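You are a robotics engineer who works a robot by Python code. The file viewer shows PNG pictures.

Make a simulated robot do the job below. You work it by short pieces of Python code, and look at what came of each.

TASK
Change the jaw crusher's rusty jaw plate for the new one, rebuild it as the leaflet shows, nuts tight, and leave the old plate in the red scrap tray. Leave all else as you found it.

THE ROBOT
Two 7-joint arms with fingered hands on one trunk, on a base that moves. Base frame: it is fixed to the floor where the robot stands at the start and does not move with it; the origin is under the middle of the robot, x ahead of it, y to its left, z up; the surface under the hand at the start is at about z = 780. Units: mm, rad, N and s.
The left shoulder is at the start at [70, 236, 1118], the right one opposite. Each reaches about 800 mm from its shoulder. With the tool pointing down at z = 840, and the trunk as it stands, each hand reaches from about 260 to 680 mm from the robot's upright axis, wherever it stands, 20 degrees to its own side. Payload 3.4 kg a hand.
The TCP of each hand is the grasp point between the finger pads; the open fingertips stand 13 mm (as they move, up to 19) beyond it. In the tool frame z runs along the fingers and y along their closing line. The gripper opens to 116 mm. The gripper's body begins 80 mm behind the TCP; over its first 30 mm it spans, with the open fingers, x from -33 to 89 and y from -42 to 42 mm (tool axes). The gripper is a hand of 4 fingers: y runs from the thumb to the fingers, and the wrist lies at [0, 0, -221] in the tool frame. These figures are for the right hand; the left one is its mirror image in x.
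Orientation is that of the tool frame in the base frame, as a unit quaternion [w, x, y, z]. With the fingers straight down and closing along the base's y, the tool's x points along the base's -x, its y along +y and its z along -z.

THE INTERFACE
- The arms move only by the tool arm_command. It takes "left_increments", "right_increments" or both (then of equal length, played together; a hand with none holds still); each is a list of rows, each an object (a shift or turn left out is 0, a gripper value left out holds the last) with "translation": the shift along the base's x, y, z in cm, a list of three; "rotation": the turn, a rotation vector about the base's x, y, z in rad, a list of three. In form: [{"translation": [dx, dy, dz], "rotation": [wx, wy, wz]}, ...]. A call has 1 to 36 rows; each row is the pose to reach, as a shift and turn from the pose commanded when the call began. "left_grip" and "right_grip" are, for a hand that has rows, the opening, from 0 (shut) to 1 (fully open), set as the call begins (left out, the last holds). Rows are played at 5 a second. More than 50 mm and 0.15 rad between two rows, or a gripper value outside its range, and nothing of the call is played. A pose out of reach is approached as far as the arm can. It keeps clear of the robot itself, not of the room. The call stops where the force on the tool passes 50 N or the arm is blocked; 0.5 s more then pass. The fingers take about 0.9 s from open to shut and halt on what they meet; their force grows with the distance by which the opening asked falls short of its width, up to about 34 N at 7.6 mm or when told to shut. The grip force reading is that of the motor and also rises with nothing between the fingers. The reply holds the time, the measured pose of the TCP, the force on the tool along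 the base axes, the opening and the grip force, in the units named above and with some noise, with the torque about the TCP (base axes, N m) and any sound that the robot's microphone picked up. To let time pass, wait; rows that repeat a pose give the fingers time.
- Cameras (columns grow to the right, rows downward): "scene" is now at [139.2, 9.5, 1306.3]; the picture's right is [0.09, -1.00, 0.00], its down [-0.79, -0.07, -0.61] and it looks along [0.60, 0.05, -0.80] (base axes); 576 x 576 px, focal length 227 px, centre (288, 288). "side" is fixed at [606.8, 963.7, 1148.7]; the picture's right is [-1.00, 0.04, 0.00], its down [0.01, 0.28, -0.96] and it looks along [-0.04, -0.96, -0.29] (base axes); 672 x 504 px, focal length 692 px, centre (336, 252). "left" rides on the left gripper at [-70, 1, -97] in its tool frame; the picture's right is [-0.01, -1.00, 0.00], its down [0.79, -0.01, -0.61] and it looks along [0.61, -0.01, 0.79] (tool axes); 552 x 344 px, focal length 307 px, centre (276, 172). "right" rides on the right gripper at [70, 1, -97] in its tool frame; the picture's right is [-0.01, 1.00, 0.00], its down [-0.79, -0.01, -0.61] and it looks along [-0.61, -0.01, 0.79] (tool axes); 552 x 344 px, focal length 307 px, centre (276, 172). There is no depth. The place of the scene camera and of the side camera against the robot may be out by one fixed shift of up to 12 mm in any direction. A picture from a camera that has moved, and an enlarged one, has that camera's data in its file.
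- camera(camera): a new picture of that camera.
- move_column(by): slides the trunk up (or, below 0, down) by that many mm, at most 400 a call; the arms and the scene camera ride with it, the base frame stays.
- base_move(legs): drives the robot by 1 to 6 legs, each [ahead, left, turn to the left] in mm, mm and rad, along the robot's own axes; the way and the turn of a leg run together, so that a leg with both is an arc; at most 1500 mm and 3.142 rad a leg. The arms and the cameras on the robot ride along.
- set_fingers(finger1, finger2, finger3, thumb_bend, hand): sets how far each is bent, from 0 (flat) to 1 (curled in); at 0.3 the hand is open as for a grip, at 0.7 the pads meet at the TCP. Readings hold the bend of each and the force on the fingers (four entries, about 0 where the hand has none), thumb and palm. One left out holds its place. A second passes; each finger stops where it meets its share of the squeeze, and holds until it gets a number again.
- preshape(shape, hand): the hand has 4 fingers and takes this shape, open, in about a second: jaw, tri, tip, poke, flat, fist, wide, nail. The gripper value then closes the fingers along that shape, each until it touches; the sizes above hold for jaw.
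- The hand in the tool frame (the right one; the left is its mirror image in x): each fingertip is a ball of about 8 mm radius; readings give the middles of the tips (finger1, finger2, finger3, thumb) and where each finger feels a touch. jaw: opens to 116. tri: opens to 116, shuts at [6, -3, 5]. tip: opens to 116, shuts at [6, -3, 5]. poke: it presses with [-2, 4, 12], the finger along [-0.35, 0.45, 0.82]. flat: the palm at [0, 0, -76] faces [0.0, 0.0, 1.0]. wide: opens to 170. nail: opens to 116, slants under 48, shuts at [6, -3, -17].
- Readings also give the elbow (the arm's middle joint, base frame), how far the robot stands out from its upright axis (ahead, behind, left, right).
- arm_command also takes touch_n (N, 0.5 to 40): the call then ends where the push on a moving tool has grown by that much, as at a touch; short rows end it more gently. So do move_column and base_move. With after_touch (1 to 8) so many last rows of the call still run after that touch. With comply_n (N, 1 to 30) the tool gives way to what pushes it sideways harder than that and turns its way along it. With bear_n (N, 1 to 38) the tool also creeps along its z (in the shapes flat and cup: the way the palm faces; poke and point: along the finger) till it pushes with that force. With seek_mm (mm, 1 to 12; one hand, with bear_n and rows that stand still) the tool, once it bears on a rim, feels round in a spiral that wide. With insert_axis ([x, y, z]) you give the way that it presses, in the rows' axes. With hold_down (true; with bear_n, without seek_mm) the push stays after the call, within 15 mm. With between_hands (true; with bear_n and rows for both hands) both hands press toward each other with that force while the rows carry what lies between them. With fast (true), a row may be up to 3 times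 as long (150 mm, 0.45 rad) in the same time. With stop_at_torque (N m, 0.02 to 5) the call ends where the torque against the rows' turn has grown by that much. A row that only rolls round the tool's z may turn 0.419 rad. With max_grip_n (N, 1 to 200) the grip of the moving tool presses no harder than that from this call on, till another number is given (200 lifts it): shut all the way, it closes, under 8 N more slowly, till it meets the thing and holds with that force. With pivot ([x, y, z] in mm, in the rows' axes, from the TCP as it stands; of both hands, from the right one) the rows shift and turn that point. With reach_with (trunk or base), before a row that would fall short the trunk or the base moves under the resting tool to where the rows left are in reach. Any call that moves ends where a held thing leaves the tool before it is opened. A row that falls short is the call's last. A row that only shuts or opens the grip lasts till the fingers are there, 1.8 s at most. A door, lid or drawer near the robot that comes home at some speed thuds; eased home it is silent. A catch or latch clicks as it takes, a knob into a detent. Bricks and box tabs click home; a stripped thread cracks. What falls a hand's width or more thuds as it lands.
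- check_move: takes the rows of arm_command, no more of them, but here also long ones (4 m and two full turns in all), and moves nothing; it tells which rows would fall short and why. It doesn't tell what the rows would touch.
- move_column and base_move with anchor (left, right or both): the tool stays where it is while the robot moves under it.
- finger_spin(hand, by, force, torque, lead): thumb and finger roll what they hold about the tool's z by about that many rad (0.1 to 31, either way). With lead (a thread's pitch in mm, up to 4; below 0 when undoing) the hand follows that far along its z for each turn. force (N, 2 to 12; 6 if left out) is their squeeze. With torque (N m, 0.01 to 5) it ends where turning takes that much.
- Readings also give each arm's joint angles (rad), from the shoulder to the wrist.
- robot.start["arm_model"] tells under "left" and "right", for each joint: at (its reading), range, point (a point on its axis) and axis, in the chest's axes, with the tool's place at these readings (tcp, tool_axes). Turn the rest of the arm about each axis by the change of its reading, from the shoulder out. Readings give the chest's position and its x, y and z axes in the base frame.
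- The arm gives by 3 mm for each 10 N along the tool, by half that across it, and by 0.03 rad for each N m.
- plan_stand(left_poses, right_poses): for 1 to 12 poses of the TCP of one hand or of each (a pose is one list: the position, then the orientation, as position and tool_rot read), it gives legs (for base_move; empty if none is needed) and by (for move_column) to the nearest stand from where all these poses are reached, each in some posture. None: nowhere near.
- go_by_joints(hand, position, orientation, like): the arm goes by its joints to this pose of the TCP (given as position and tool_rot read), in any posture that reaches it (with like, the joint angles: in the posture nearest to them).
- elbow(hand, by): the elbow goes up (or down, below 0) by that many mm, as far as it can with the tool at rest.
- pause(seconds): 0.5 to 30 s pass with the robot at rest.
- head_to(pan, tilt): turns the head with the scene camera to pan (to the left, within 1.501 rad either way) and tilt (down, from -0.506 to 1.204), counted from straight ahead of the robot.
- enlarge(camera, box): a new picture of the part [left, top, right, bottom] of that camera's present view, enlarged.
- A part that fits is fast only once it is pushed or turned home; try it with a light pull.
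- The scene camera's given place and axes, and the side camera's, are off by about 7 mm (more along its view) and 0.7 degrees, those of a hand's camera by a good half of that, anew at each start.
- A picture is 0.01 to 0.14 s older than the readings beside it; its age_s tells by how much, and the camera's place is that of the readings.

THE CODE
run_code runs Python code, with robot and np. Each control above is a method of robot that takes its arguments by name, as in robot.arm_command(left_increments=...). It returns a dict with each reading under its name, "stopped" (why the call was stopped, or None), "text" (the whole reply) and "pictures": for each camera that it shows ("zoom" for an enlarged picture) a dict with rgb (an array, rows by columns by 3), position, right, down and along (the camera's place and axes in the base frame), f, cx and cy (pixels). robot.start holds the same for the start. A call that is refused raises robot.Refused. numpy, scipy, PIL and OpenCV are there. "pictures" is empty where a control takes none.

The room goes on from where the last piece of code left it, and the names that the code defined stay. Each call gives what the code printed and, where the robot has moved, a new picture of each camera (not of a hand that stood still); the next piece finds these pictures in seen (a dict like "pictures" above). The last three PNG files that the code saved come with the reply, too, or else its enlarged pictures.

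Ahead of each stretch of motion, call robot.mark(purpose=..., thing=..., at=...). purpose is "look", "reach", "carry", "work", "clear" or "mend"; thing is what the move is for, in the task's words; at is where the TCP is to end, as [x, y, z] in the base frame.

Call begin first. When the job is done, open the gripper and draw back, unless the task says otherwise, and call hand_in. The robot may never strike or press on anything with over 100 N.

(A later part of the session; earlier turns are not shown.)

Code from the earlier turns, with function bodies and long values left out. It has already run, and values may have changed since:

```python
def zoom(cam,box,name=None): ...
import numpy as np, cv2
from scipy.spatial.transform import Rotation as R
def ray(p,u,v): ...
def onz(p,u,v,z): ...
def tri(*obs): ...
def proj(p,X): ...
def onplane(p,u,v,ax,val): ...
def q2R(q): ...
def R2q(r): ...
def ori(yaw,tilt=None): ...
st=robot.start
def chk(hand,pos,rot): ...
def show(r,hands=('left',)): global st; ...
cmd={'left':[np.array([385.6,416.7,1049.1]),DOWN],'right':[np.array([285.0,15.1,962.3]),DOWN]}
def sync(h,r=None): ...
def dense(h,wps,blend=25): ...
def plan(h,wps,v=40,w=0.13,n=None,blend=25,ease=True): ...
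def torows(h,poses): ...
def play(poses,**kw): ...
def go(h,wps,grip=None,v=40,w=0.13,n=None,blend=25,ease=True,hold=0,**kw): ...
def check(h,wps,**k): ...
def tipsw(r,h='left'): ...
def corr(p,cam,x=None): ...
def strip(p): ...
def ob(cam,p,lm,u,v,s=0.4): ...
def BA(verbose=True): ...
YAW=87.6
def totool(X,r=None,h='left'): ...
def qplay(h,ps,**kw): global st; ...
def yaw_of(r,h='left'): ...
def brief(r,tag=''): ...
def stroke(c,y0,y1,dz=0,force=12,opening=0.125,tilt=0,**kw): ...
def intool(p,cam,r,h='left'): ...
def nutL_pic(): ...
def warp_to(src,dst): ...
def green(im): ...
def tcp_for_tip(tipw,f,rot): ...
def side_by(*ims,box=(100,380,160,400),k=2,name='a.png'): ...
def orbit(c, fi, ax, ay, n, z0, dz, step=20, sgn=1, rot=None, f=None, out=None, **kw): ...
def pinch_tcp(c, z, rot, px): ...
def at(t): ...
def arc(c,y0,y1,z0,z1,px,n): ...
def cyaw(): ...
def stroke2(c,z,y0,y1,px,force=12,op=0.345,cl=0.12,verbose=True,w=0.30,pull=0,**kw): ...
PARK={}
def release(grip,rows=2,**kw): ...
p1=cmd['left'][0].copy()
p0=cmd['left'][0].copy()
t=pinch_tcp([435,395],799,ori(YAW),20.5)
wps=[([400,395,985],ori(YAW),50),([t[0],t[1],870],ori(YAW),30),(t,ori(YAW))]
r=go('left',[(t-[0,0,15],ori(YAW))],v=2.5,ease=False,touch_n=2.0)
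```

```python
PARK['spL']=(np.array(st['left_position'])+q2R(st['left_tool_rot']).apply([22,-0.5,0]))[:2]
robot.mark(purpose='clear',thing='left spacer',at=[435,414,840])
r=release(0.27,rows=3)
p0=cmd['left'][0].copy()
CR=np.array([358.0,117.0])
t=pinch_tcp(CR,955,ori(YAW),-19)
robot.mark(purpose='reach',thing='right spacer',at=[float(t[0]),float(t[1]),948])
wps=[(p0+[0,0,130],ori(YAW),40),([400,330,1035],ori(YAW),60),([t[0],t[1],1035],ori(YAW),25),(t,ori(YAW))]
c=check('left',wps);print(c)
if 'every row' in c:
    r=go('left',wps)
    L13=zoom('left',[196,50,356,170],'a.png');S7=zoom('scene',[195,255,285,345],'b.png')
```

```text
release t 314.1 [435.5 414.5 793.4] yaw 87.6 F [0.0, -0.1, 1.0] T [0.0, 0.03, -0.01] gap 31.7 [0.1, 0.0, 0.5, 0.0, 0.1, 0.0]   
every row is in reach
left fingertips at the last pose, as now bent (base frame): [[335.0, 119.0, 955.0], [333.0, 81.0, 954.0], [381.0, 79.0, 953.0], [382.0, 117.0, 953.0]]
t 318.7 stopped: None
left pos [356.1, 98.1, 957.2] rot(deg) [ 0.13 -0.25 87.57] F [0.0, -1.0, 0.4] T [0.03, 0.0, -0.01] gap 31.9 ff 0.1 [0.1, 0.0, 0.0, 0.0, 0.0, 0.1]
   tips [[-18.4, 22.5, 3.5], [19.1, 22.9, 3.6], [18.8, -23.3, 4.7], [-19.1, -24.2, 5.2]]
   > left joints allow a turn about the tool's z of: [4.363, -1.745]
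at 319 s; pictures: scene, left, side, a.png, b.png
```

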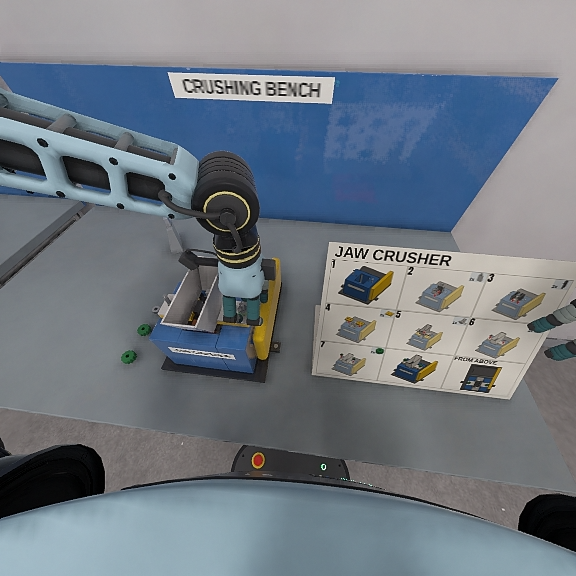

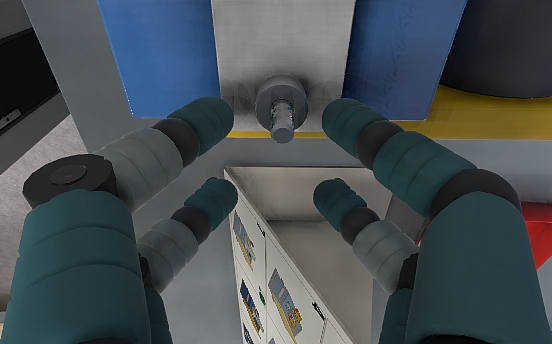

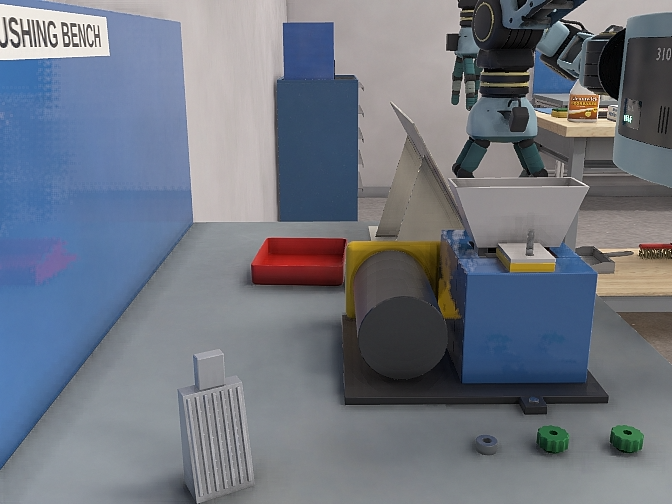

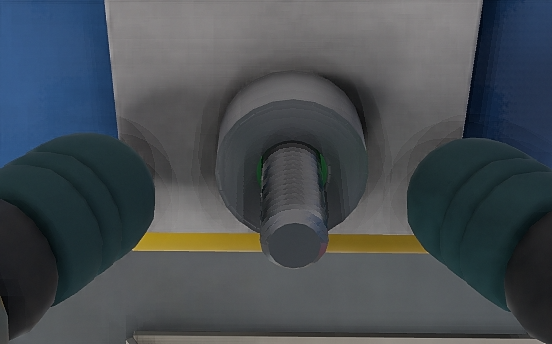

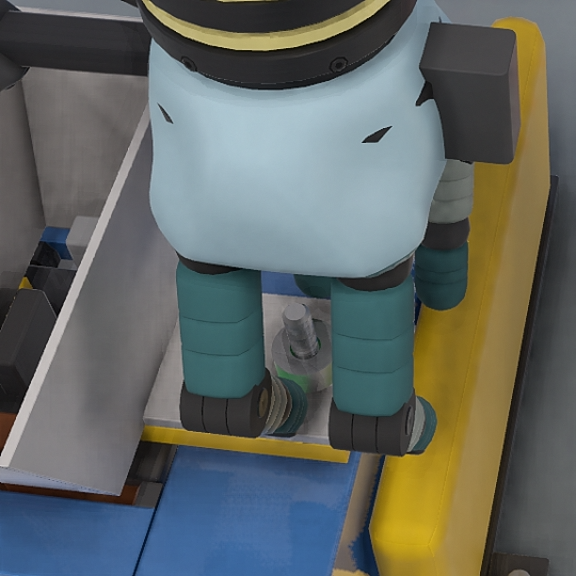

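```python
p0=cmd['left'][0].copy()+[1.4,-0.8,0]
r=go('left',[(p0-[0,0,4],ori(YAW),0),(p0-[0,0,17],ori(YAW))],v=2.5,ease=False,touch_n=2.0);print(r.get('left_touch'))
p1=cmd['left'][0].copy()
r=qplay('left',[(p1,ori(YAW))]*6,left_grip=0.09,max_grip_n=8);show(r)
zoom('left',[196,50,356,170],'a.png')
ff=r['left_finger forces']
if ff[0]>2.5 and ff[4]>2.5:
    robot.mark(purpose='carry',thing='right spacer',at=[491,376,794])
    r=go('left',[(p1+[0,0,34],ori(YAW))],v=5,ease=False,touch_n=4)
    zoom('left',[196,50,356,170],'b.png')
```

```text
t 320.5 stopped: stopped in row 7 (left hand): the force on the tool changed by as much as was asked; the commanded pose now lies on the row's line, as far along as the tool got
left pos [359.0, 97.9, 947.2] rot(deg) [ 0.25 -0.25 87.57] F [0.4, 0.2, 2.2] T [0.04, 0.0, 0.01] gap 32.0 ff 0.1 [1.1, 0.0, 0.1, 0.0, 1.0, 0.0]
   tips [[-19.4, 24.0, 3.5], [19.1, 22.9, 3.6], [18.8, -23.3, 4.7], [-19.1, -24.2, 5.2]]
   > left_touch: [[-19.2, 24.3, 11.6], -, -, [-18.5, -23.2, 11.4]]
   > left joints allow a turn about the tool's z of: [4.363, -1.745]
   > stopped in row 7 (left hand): the force on the tool changed by as much as was asked; the commanded pose now lies on the row's line, as far along as the tool got
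[[-19.2, 24.3, 11.6], None, None, [-18.5, -23.2, 11.4]]
t 321.8 stopped: None
left pos [359.4, 99.8, 948.1] rot(deg) [ 0.13  0.25 87.57] F [-0.9, -1.5, 1.6] T [0.0, 0.0, 0.01] gap 26.7 ff 7.6 [7.6, 0.0, 0.0, 0.0, 6.2, 0.1]
   tips [[-19.0, 22.7, 3.6], [18.9, 10.7, 1.7], [19.2, -9.8, 1.0], [-17.9, -21.8, 3.9]]
   > left_mean force: [-0.92, -0.9, 1.74]
   > left_touch: [[-19.7, 24.3, 12.3], -, -, [-17.5, -22.5, 12.7]]
   > right_mean force: [0.31, 0.01, 0.11]
   > left joints allow a turn about the tool's z of: [4.363, -1.745]
t 323.8 stopped: stopped in row 7 (left hand): the held thing left the tool; the commanded pose is now the measured one
left pos [358.8, 98.1, 975.0] rot(deg) [ 0.    0.25 87.57] F [0.2, 0.6, -0.2] T [0.0, -0.01, -0.01] gap 14.1 ff 7.8 [0.0, 0.1, 0.0, 0.1, 0.0, 0.0]
   tips [[-19.4, 12.1, 3.2], [19.1, 11.6, 4.0], [19.1, -10.7, 4.1], [-19.2, -12.6, 3.6]]
   > left joints allow a turn about the tool's z of: [4.363, -1.745]
   > stopped in row 7 (left hand): the held thing left the tool; the commanded pose is now the measured one
at 324 s; pictures: scene, left, side, a.png, b.png
```

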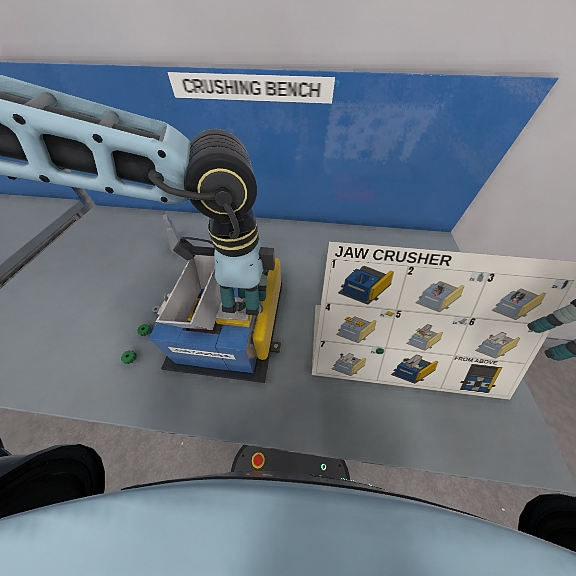

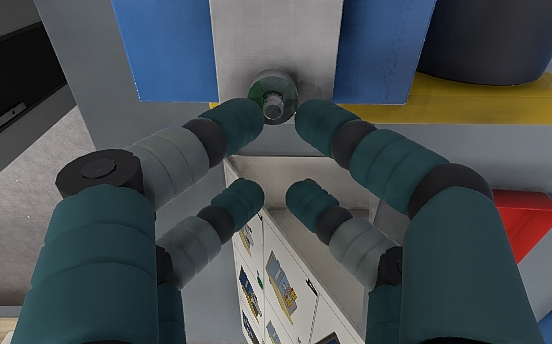

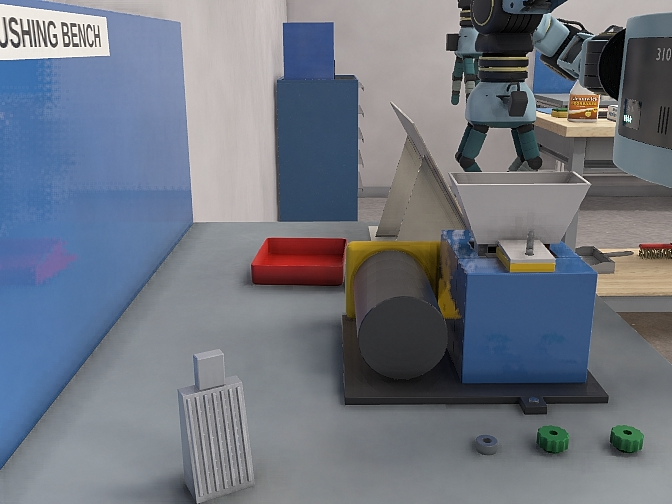

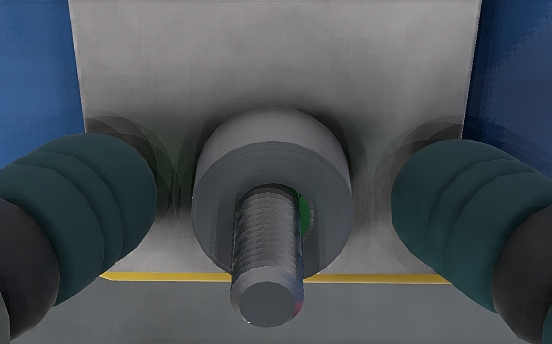

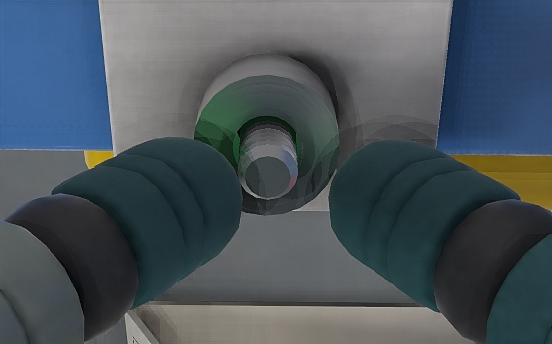

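```python
S8=zoom('scene',[145,240,275,370],'a.png');D13=zoom('side',[440,150,620,285],'b.png');L14=zoom('left',[176,0,376,150],'c.png')
```

```text
at 324 s; pictures: a.png, b.png, c.png
```

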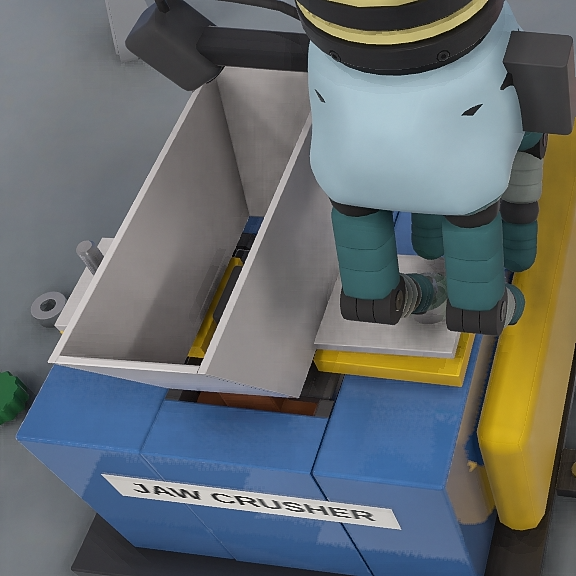

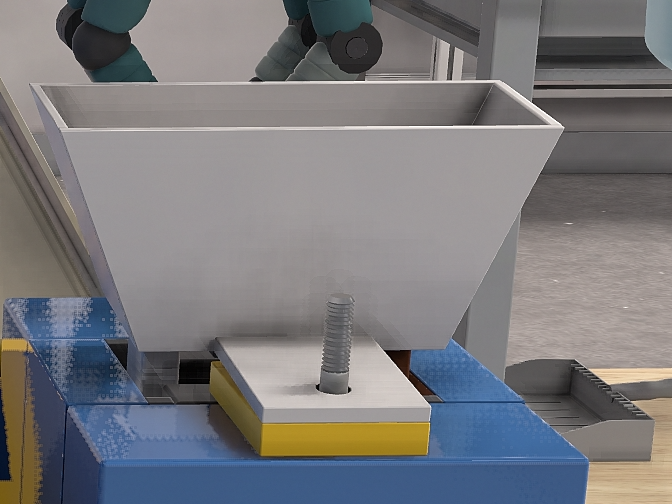

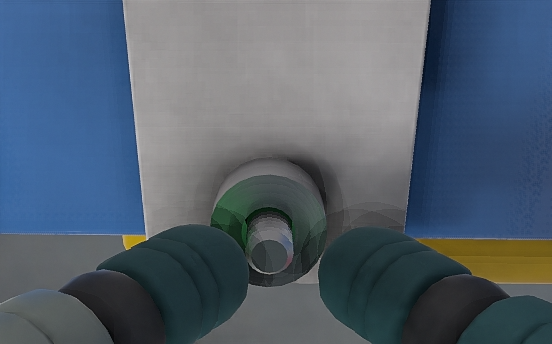

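```python
robot.mark(purpose='mend',thing='hopper',at=[358,98.5,948.5])
p0=cmd['left'][0].copy()
print(onz(corr(L14,'left'),269,257,962))
r=go('left',[([p0[0]-0.8,p0[1]+0.3,964],ori(YAW),0),([p0[0]-0.8,p0[1]+0.3,948.6],ori(YAW))],grip=0.225,v=2.5,ease=False,touch_n=10);print(r.get('left_touch'))
S9=zoom('scene',[145,240,275,370],'a.png');zoom('side',[440,150,620,285],'b.png');zoom('left',[196,50,356,170],'c.png')
```

```text
[358.78 114.24 962.  ]
t 326.2 stopped: stopped in row 10 (left hand): the force on the tool changed by as much as was asked; the commanded pose now lies on the row's line, as far along as the tool got
left pos [359.2, 98.5, 960.5] rot(deg) [ 0.13  0.25 87.57] F [-0.6, 0.5, 1.5] T [0.02, 0.02, -0.03] gap 25.8 ff 0.0 [1.5, 0.1, 0.1, 0.1, 0.6, 0.1]
   tips [[-18.6, 20.9, 4.9], [19.2, 20.6, 4.8], [19.2, -21.0, 4.6], [-18.1, -20.8, 4.5]]
   > left_touch: [[-14.3, 23.4, 13.9], -, -, [-13.6, -23.0, 13.8]]
   > left joints allow a turn about the tool's z of: [4.363, -1.745]
   > stopped in row 10 (left hand): the force on the tool changed by as much as was asked; the commanded pose now lies on the row's line, as far along as the tool got
[[-14.3, 23.4, 13.9], None, None, [-13.6, -23.0, 13.8]]
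at 326 s; pictures: scene, left, side, a.png, b.png, c.png
```

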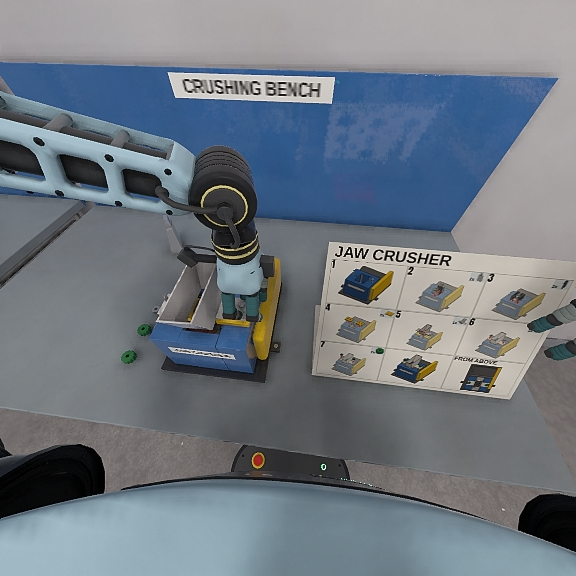

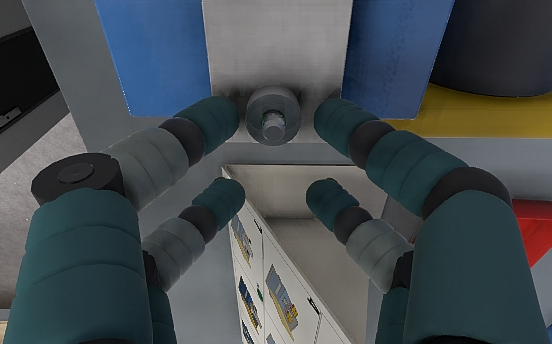

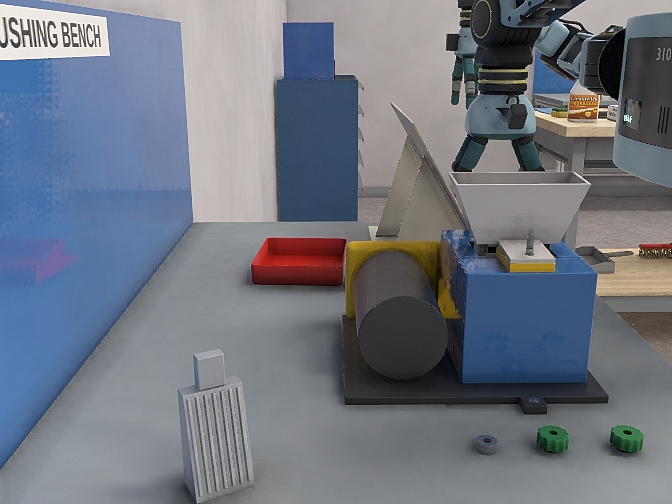

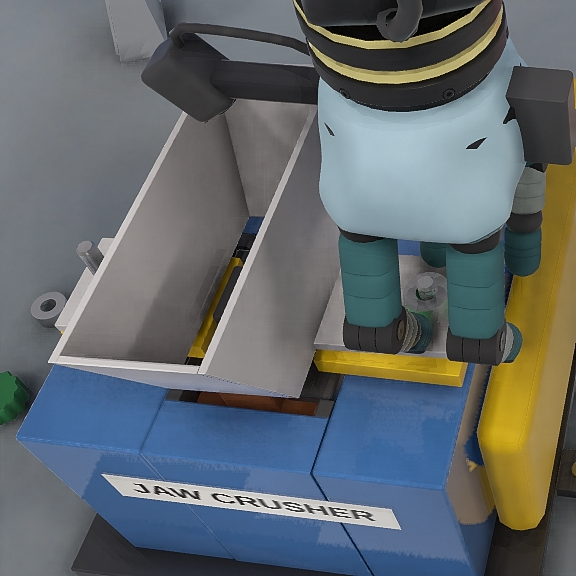

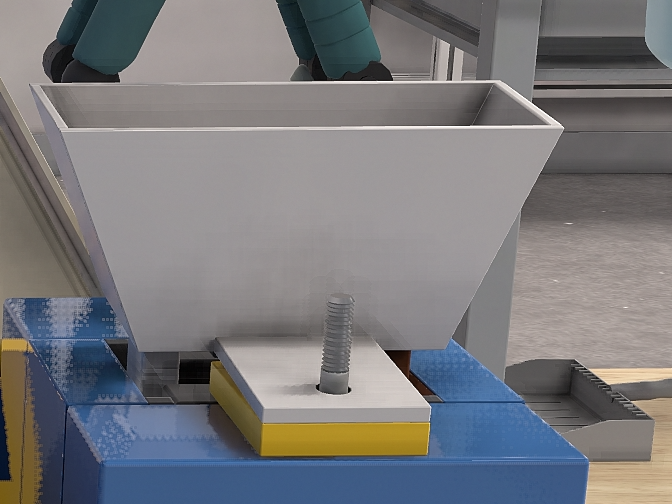

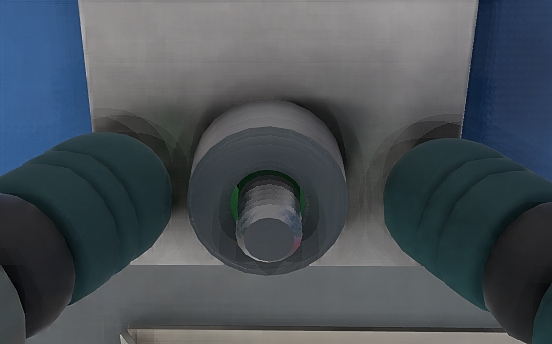

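```python
robot.mark(purpose='reach',thing='right spacer',at=[358.3,98.5,961.3])
p1=cmd['left'][0].copy()+[-0.9,0,0.9]
r=qplay('left',[(p1,ori(YAW))]*6,left_grip=0.09,max_grip_n=8);show(r)
zoom('left',[196,50,356,170],'a.png')
tc=r.get('left_touch')
if tc and tc[0] is not None and tc[3] is not None and abs(tc[0][1])<13 and abs(tc[3][1])<13:
    robot.mark(purpose='carry',thing='right spacer',at=[491,376,794])
    r=go('left',[(p1+[0,0,24],ori(YAW))],v=5,ease=False,touch_n=4)
    zoom('left',[196,50,356,170],'b.png')
```

```text
t 327.8 stopped: None
left pos [357.8, 97.5, 960.2] rot(deg) [-0.38 -0.38 87.57] F [0.2, 0.7, 1.0] T [0.0, -0.02, 0.0] gap 13.8 ff 3.7 [4.9, 0.0, 0.0, 0.0, 3.6, 0.1]
   tips [[-19.1, 15.6, 4.9], [18.9, 9.3, 2.7], [19.2, -9.2, 2.6], [-17.8, -15.6, 5.9]]
   > left_mean force: [-0.45, -0.06, 1.31]
   > left_touch: [[-17.6, 10.8, 6.6], -, -, [-16.6, -10.0, 5.2]]
   > right_mean force: [-0.04, -0.05, 0.15]
   > left joints allow a turn about the tool's z of: [4.363, -1.745]
t 329.3 stopped: None
left pos [357.7, 97.3, 984.3] rot(deg) [-0.38 -0.38 87.57] F [-0.6, 0.0, -0.7] T [0.0, 0.02, 0.01] gap 14.3 ff 3.4 [3.8, 0.0, 0.0, 0.1, 3.5, 0.0]
   tips [[-19.1, 15.6, 4.9], [18.9, 9.3, 2.7], [19.2, -9.2, 2.6], [-17.7, -16.4, 4.3]]
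   > left_touch: [[-18.0, 9.9, 5.3], -, -, [-17.1, -10.7, 3.7]]
   > left joints allow a turn about the tool's z of: [4.363, -1.745]
at 329 s; pictures: scene, left, side, a.png, b.png
```

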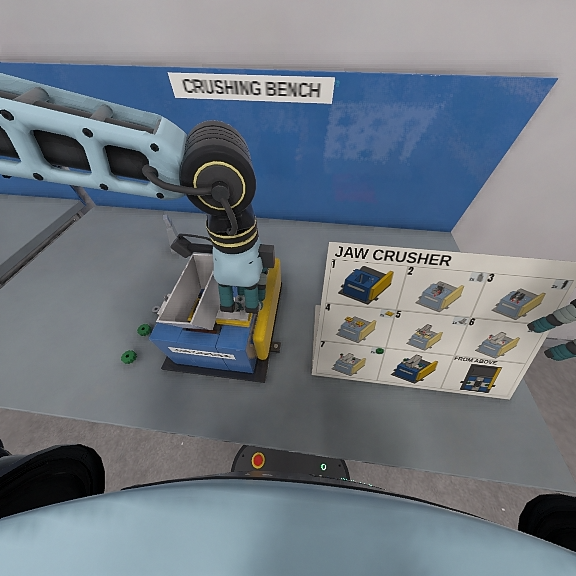

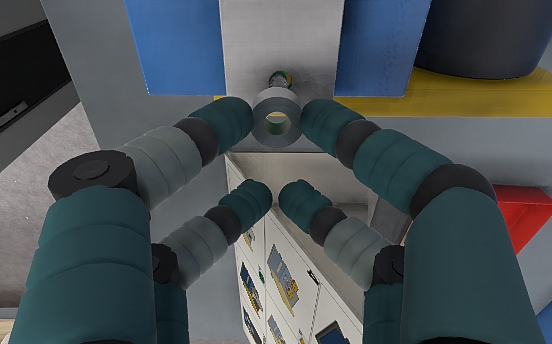

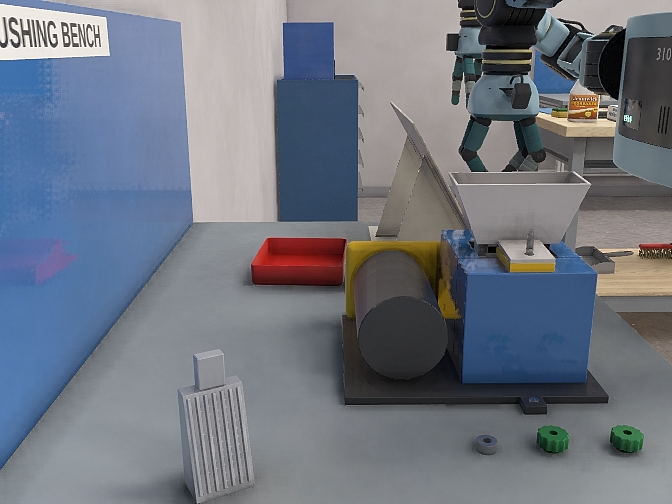

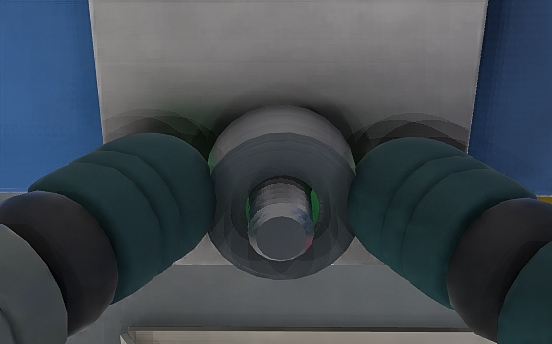

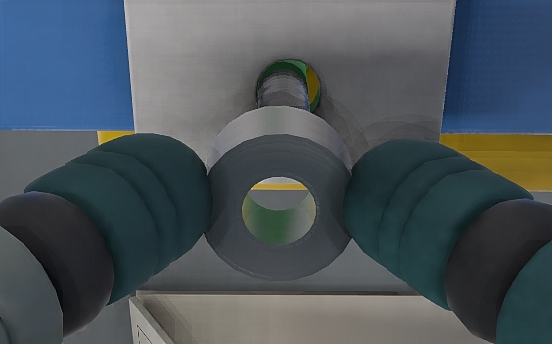

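```python
t=pinch_tcp([492,395],799,ori(YAW),-18)
p0=cmd['left'][0]
wps=[([p0[0],p0[1],1045],ori(YAW),25),([450,360,1045],ori(YAW),60),([t[0],t[1],880],ori(YAW),30),(t,ori(YAW))]
c=check('left',wps);print(c)
if 'every row' in c:
    r=go('left',wps)
    r=go('left',[(t-[0,0,15],ori(YAW))],v=2.5,ease=False,touch_n=2.0)
    zoom('left',[196,50,356,170],'a.png');zoom('side',[370,400,490,490],'b.png')
    S10=zoom('scene',[145,240,275,370],'c.png')
```

```text
every row is in reach
left fingertips at the last pose, as now bent (base frame): [[475.0, 396.0, 797.0], [481.0, 358.0, 799.0], [499.0, 357.0, 799.0], [507.0, 394.0, 798.0]]
t 333.2 stopped: stopped in row 16 (left hand): the held thing left the tool; the commanded pose is now the measured one
left pos [491.0, 375.4, 805.4] rot(deg) [-0.13  0.   87.57] F [-0.3, -0.1, -0.1] T [0.0, -0.02, -0.01] gap 10.3 ff 0.1 [0.0, 0.0, 0.0, 0.1, 0.0, 0.0]
   tips [[-18.5, 12.4, 4.0], [18.9, 12.9, 4.1], [19.6, -13.3, 3.8], [-18.3, -13.1, 4.6]]
   > left joints allow a turn about the tool's z of: [3.316, -2.967]
   > stopped in row 16 (left hand): the held thing left the tool; the commanded pose is now the measured one
t 335.1 stopped: stopped in row 7 (left hand): the force on the tool changed by as much as was asked; the commanded pose now lies on the row's line, as far along as the tool got
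left pos [491.8, 376.9, 793.7] rot(deg) [-0.13  0.   87.57] F [-0.2, 0.5, 0.4] T [0.01, -0.01, 0.0] gap 10.4 ff 0.1 [0.0, 0.0, 0.1, 0.0, 0.1, 0.0]
   tips [[-18.5, 12.4, 4.0], [18.9, 12.9, 4.1], [19.6, -13.3, 3.8], [-18.3, -13.1, 4.6]]
   > left joints allow a turn about the tool's z of: [3.316, -2.967]
   > stopped in row 7 (left hand): the force on the tool changed by as much as was asked; the commanded pose now lies on the row's line, as far along as the tool got
at 335 s; pictures: scene, left, side, a.png, b.png, c.png
```

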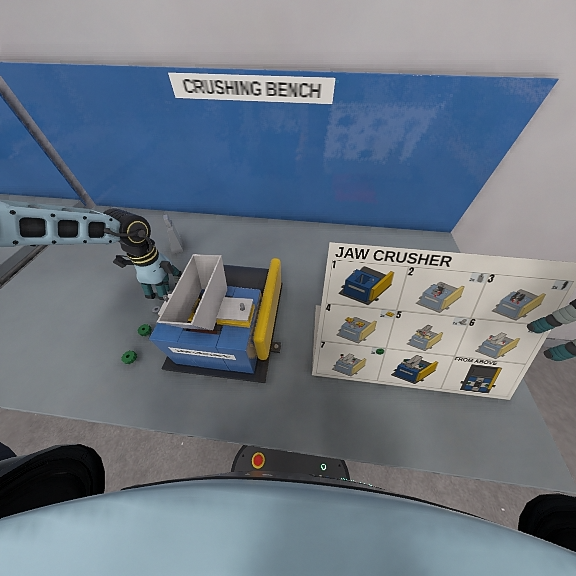

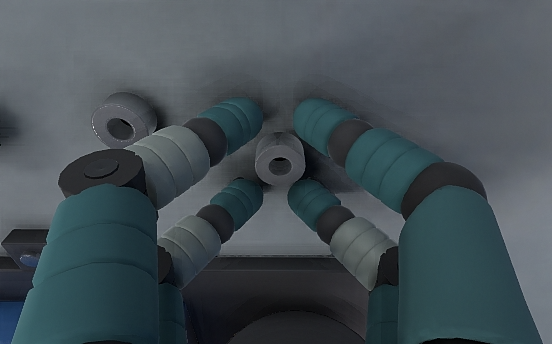

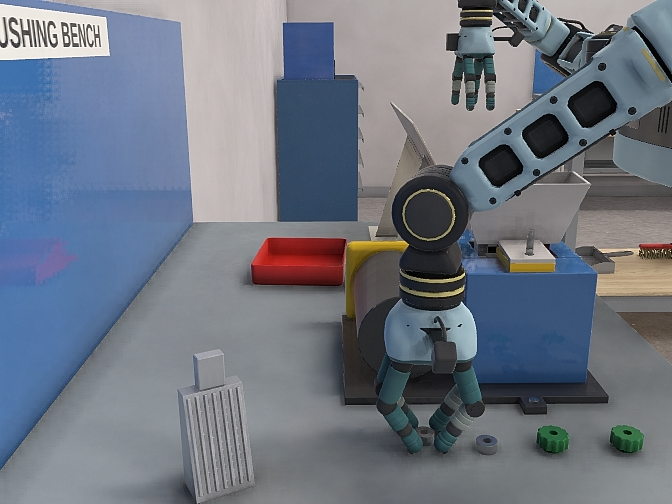

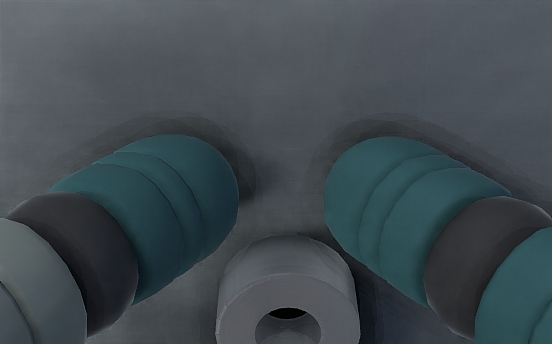

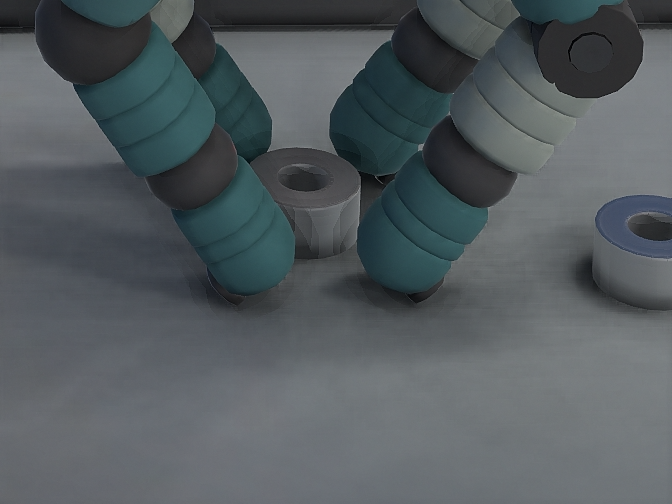

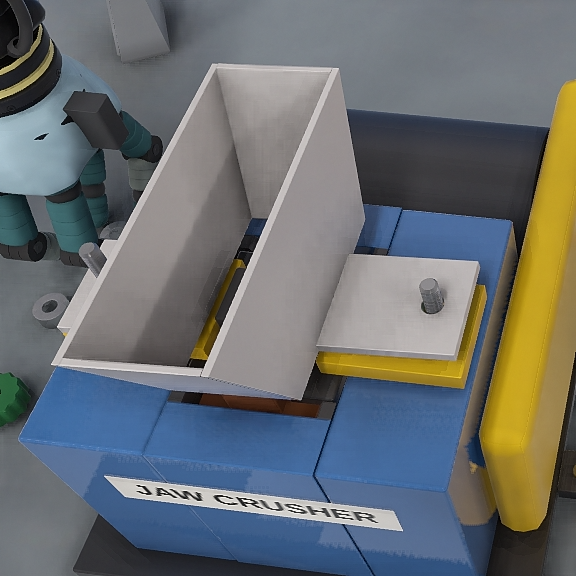

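```python
PARK['spR']=onz(corr(seen['left'],'left'),279,166,790)[:2];print(PARK)
s=corr(S10,'scene');d=corr(D13,'side')
H={}
for n,a,b in [('NL',(52,363),(563,127)),('FL',(213,64),(65,128)),('NR',(208,376),(499,80)),('FR',(338,68),(30,84))]:
    H[n],e=tri((s,*a),(d,*b));print(n,H[n],e)
hc=np.mean(list(H.values()),0);ax=(H['FL']+H['FR']-H['NL']-H['NR'])/2;ay=(H['NL']+H['FL']-H['NR']-H['FR'])/2
print(hc,ax,ay,np.degrees(np.arctan2(ax[1],ax[0])),np.degrees(np.arctan2(ay[2],ay[1])))
print('right stud',onz(s,429,285,962),'left stud',onz(s,86,247,962))
```

```text
{'nutL': array([300.1, 394.7]), 'nutR': array([372.87, 394.34]), 'spL': array([435.17, 392.5 ]), 'spR': array([491.6 , 375.89])}
NL [ 289.27  227.31 1003.12] [0.1, 0.1]
FL [ 436.51  220.92 1003.17] [0.2, 0.2]
NR [ 286.83  169.97 1007.03] [0.1, 0.1]
FR [ 435.52  164.8  1006.25] [0.1, 0.1]
[ 362.03  195.75 1004.89] [147.96  -5.78  -0.36] [ 1.71 56.73 -3.5 ] -2.236668818915995 -3.528774340818948
right stud [357.55 116.69 962.  ] left stud [365.14 265.7  962.  ]
at 335 s; pictures: none, as the robot has not moved
```

```python
HY=-2.3
ux=np.array([np.cos(np.radians(HY)),np.sin(np.radians(HY)),0])
Rt=ori(HY,ux*np.radians(-4.2));up=-Rt.apply([0,0,1]);print(up)
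g=hc-15*up;print(g)
p0=cmd['left'][0].copy()
robot.mark(purpose='reach',thing='hopper',at=[float(x) for x in g])
w1=[(p0+[0,0,35],ori(YAW))]
w2=[([480,372,980],ori(60),50),([410,290,1055],ori(15),50),(g+55*up,Rt,20),(g,Rt)]
c=check('left',w1+w2);print(c)
if 'every row' in c:
    r=go('left',w1,v=25,ease=False)
    r=go('left',w2,grip=0.72,v=35)
    zoom('scene',[145,220,275,350],'a.png');zoom('side',[440,120,620,255],'b.png')
```

```text
[0.   0.07 1.  ]
[361.99 194.65 989.93]
every row is in reach
left fingertips at the last pose, as now bent (base frame): [[380.0, 206.0, 985.0], [342.0, 208.0, 985.0], [341.0, 182.0, 987.0], [378.0, 180.0, 986.0]]
t 336.7 stopped: None
left pos [491.3, 375.2, 829.2] rot(deg) [-0.13  0.   87.57] F [0.3, 0.6, 0.4] T [-0.01, -0.03, 0.0] gap 10.4 ff 0.1 [0.0, 0.0, 0.0, 0.0, 0.1, 0.0]
   tips [[-18.5, 12.4, 4.0], [18.9, 12.9, 4.1], [19.6, -13.3, 3.8], [-18.3, -13.1, 4.6]]
   > left joints allow a turn about the tool's z of: [3.316, -2.793]
t 340.5 stopped: None
left pos [361.0, 192.1, 989.2] rot(deg) [-4.01  0.11 -2.18] F [-0.9, -0.2, 0.5] T [0.07, 0.02, -0.01] gap 82.8 ff 0.0 [0.0, 0.0, 0.0, 0.1, 0.0, 0.1]
   tips [[-18.8, 50.1, 5.0], [19.2, 48.8, 4.6], [20.2, -49.9, 5.4], [-18.9, -50.2, 4.9]]
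   > left joints allow a turn about the tool's z of: [2.443, -3.84]
at 341 s; pictures: scene, left, side, a.png, b.png
```

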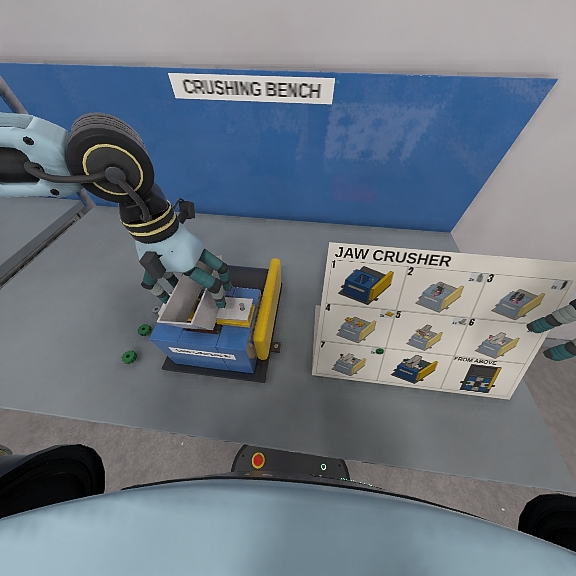

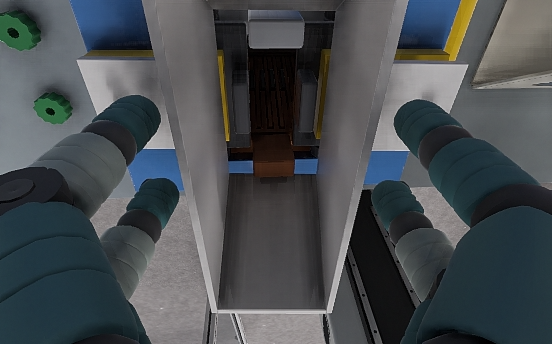

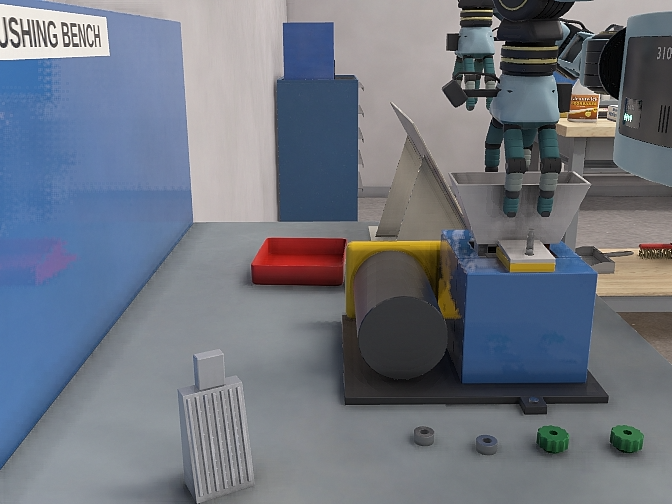

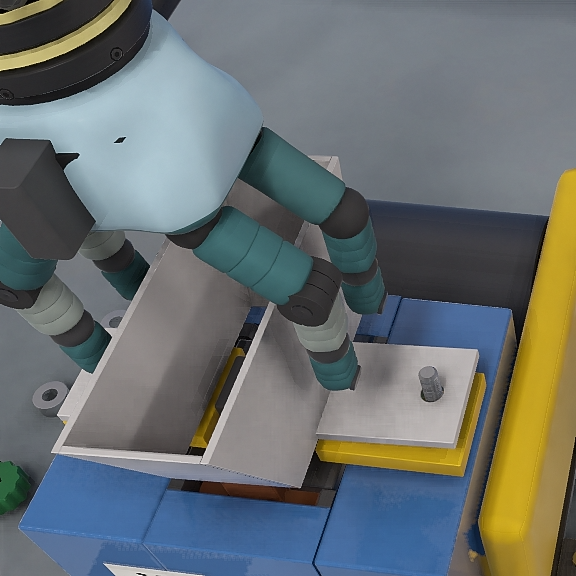

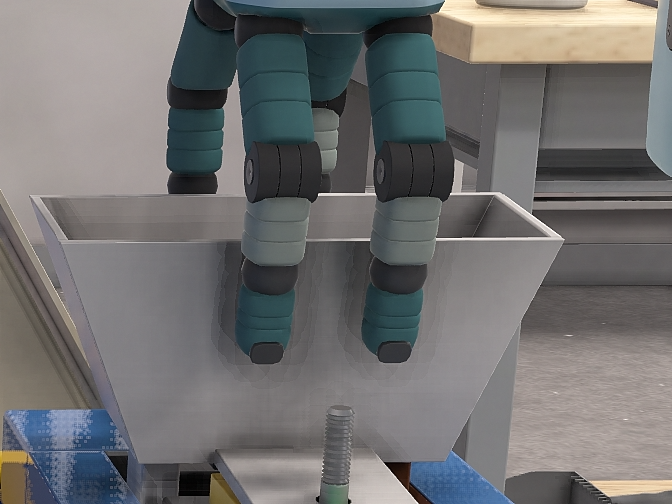

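```python
IN1=zoom('left',[176,0,376,190],'a.png')
p0=cmd['left'][0].copy()+[0.3,1.9,0]
r=qplay('left',[(p0,Rt)]*5,left_grip=0.40,max_grip_n=20);show(r)
zoom('left',[60,0,492,270],'b.png')
```

```text
t 341.6 stopped: None
left pos [360.8, 194.6, 988.4] rot(deg) [-4.01  0.11 -2.18] F [-0.1, 0.5, 0.3] T [0.02, 0.0, -0.02] gap 52.0 ff 20.1 [16.7, 16.6, 16.5, 0.0, 17.2, 0.1]
   tips [[-18.7, 33.8, 5.0], [18.6, 33.7, 5.2], [18.7, -34.2, 5.2], [-18.3, -33.9, 3.5]]
   > left_mean force: [-0.26, 0.05, -0.22]
   > left_touch: [[-19.4, 28.3, 4.2], [19.1, 29.7, 4.7], [18.5, -28.7, 5.2], [-18.9, -29.2, 3.8]]
   > right_mean force: [0.27, 0.17, 0.2]
   > left joints allow a turn about the tool's z of: [2.443, -3.84]
at 342 s; pictures: scene, left, side, a.png, b.png
```

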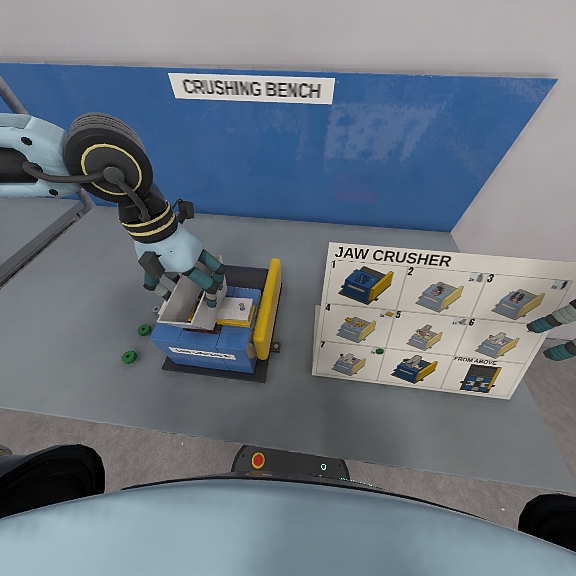

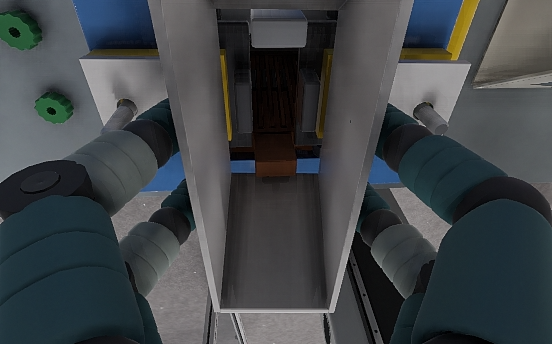

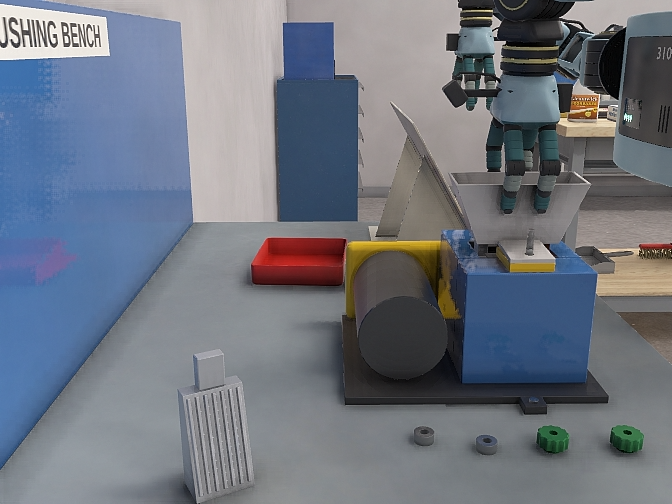

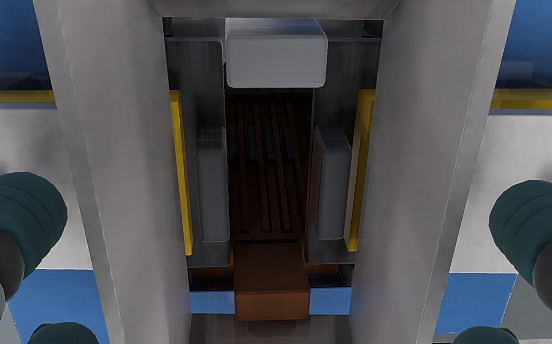

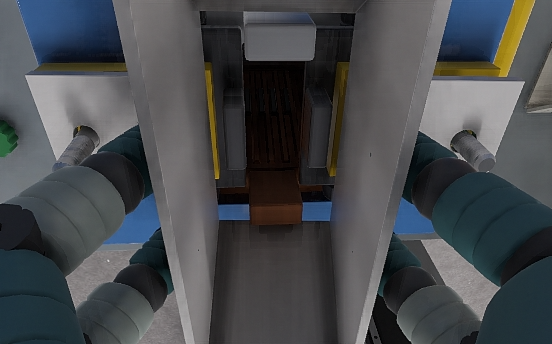

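```python
HOPGRIP=zoom('left',[60,0,492,270])
robot.mark(purpose='carry',thing='hopper',at=[400,600,835])
p0=cmd['left'][0].copy();piv=np.array([358,117,945.])
Rl=R.from_rotvec(ux*np.radians(4.2));p1=piv+Rl.apply(p0-piv);print(p0,p1)
r=go('left',[(p1+[0,0,2],ori(HY),0),(p1+[0,0,32],ori(HY))],v=5,w=0.03,ease=False,touch_n=12)
HOPUP=zoom('left',[60,0,492,270],'a.png');zoom('side',[440,140,620,275],'b.png');zoom('scene',[145,240,275,370],'c.png')
```

```text
[362.29 196.55 989.93] [362.15 193.05 995.64]
t 344.1 stopped: None
left pos [361.7, 193.5, 1028.5] rot(deg) [ 0.11  0.   -2.18] F [-0.3, 0.3, -2.9] T [0.0, -0.01, -0.01] gap 52.0 ff 20.3 [17.2, 17.1, 16.7, 0.0, 17.6, 0.0]
   tips [[-18.7, 33.8, 5.0], [18.6, 33.7, 5.2], [18.7, -34.2, 5.2], [-18.3, -33.9, 3.5]]
   > left_touch: [[-19.3, 29.3, 5.0], [19.1, 29.0, 4.7], [18.5, -28.9, 5.0], [-18.0, -29.0, 3.9]]
   > left joints allow a turn about the tool's z of: [2.443, -3.84]
at 344 s; pictures: scene, left, side, a.png, b.png, c.png
```

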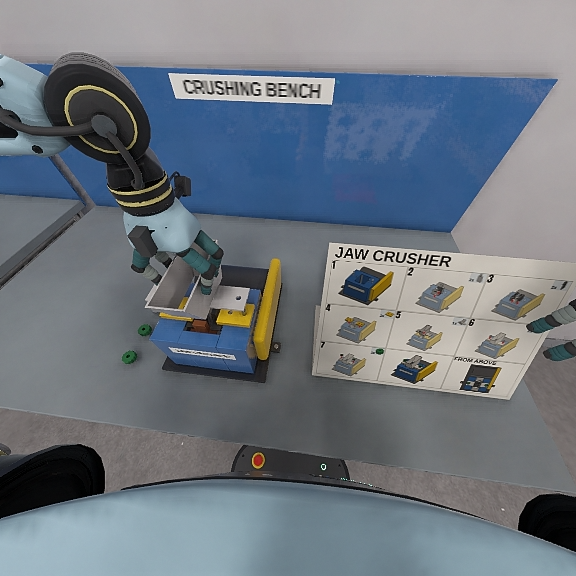

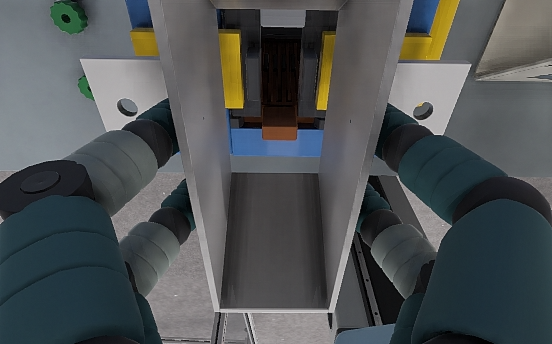

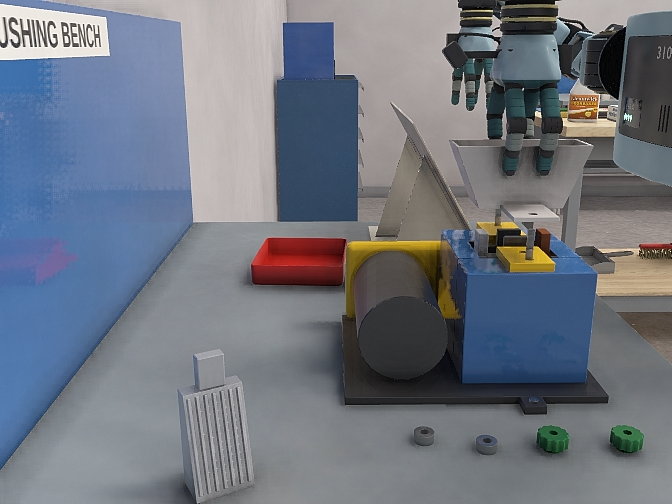

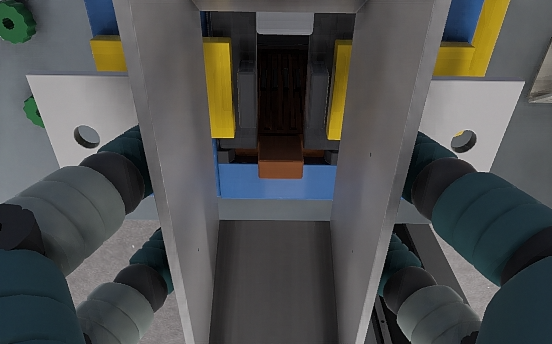

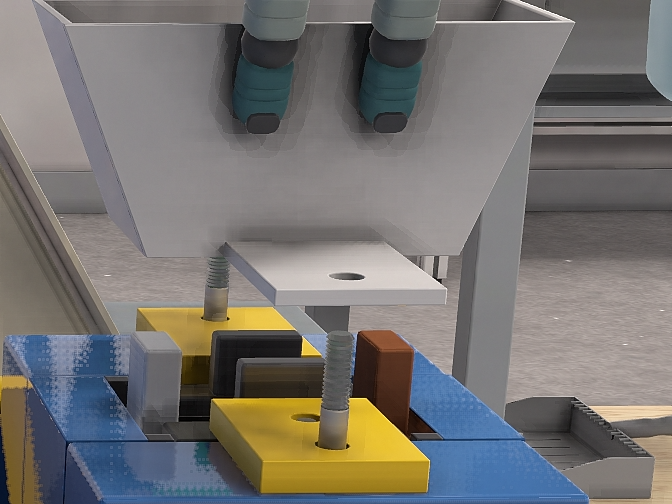

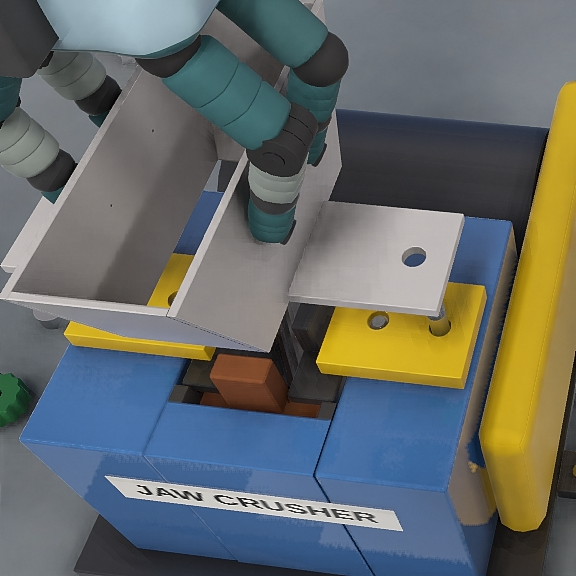

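```python
HOP_OUT=dict(pos=st['left_position'],rot=st['left_tool_rot'],cmd=cmd['left'][0].copy())
t=np.array([430,540,846.])
wps=[([375,400,1040],ori(HY),70),([430,540,930],ori(HY),40),(t,ori(HY))]
c=check('left',wps);print(c)
if 'every row' in c:
    r=go('left',wps,v=35)
    if not r['stopped']:
        r=go('left',[(t-[0,0,18],ori(HY))],v=2.5,ease=False,touch_n=4.0)
    SA=zoom('scene',[145,265,265,385],'a.png');DA=zoom('side',[440,195,610,322],'b.png');zoom('left',[60,0,492,270],'c.png')
```

```text
every row is in reach
left fingertips at the last pose, as now bent (base frame): [[449.0, 573.0, 841.0], [411.0, 574.0, 841.0], [409.0, 506.0, 841.0], [445.0, 505.0, 842.0]]
t 347.8 stopped: None
left pos [429.8, 539.8, 845.7] rot(deg) [ 0.    0.23 -2.29] F [0.3, 0.5, -2.1] T [-0.01, 0.02, 0.01] gap 51.8 ff 20.5 [16.9, 16.9, 16.5, 0.0, 17.4, 0.1]
   tips [[-18.7, 33.8, 5.0], [18.6, 33.7, 5.2], [18.7, -34.2, 5.2], [-18.3, -33.9, 3.5]]
   > left_touch: [[-19.0, 28.7, 5.7], [18.4, 28.7, 5.5], [18.8, -28.8, 5.1], [-17.7, -29.9, 3.6]]
   > left joints allow a turn about the tool's z of: [1.222, -4.712]
t 350.0 stopped: stopped in row 8 (left hand): the force on the tool changed by as much as was asked; the commanded pose now lies on the row's line, as far along as the tool got
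left pos [429.6, 540.2, 832.8] rot(deg) [ 0.11 -0.11 -2.18] F [0.3, 0.7, -2.2] T [0.03, 0.04, -0.02] gap 51.9 ff 19.4 [17.5, 17.5, 17.1, 0.0, 17.9, 0.0]
   tips [[-18.7, 33.8, 5.0], [18.6, 33.7, 5.2], [18.7, -34.2, 5.2], [-18.3, -33.9, 3.5]]
   > left_touch: [[-19.1, 29.1, 4.6], [18.8, 29.3, 4.2], [19.3, -29.2, 5.4], [-18.0, -28.6, 4.2]]
   > left joints allow a turn about the tool's z of: [1.222, -5.236]
   > stopped in row 8 (left hand): the force on the tool changed by as much as was asked; the commanded pose now lies on the row's line, as far along as the tool got
at 350 s; pictures: scene, left, side, a.png, b.png, c.png
```

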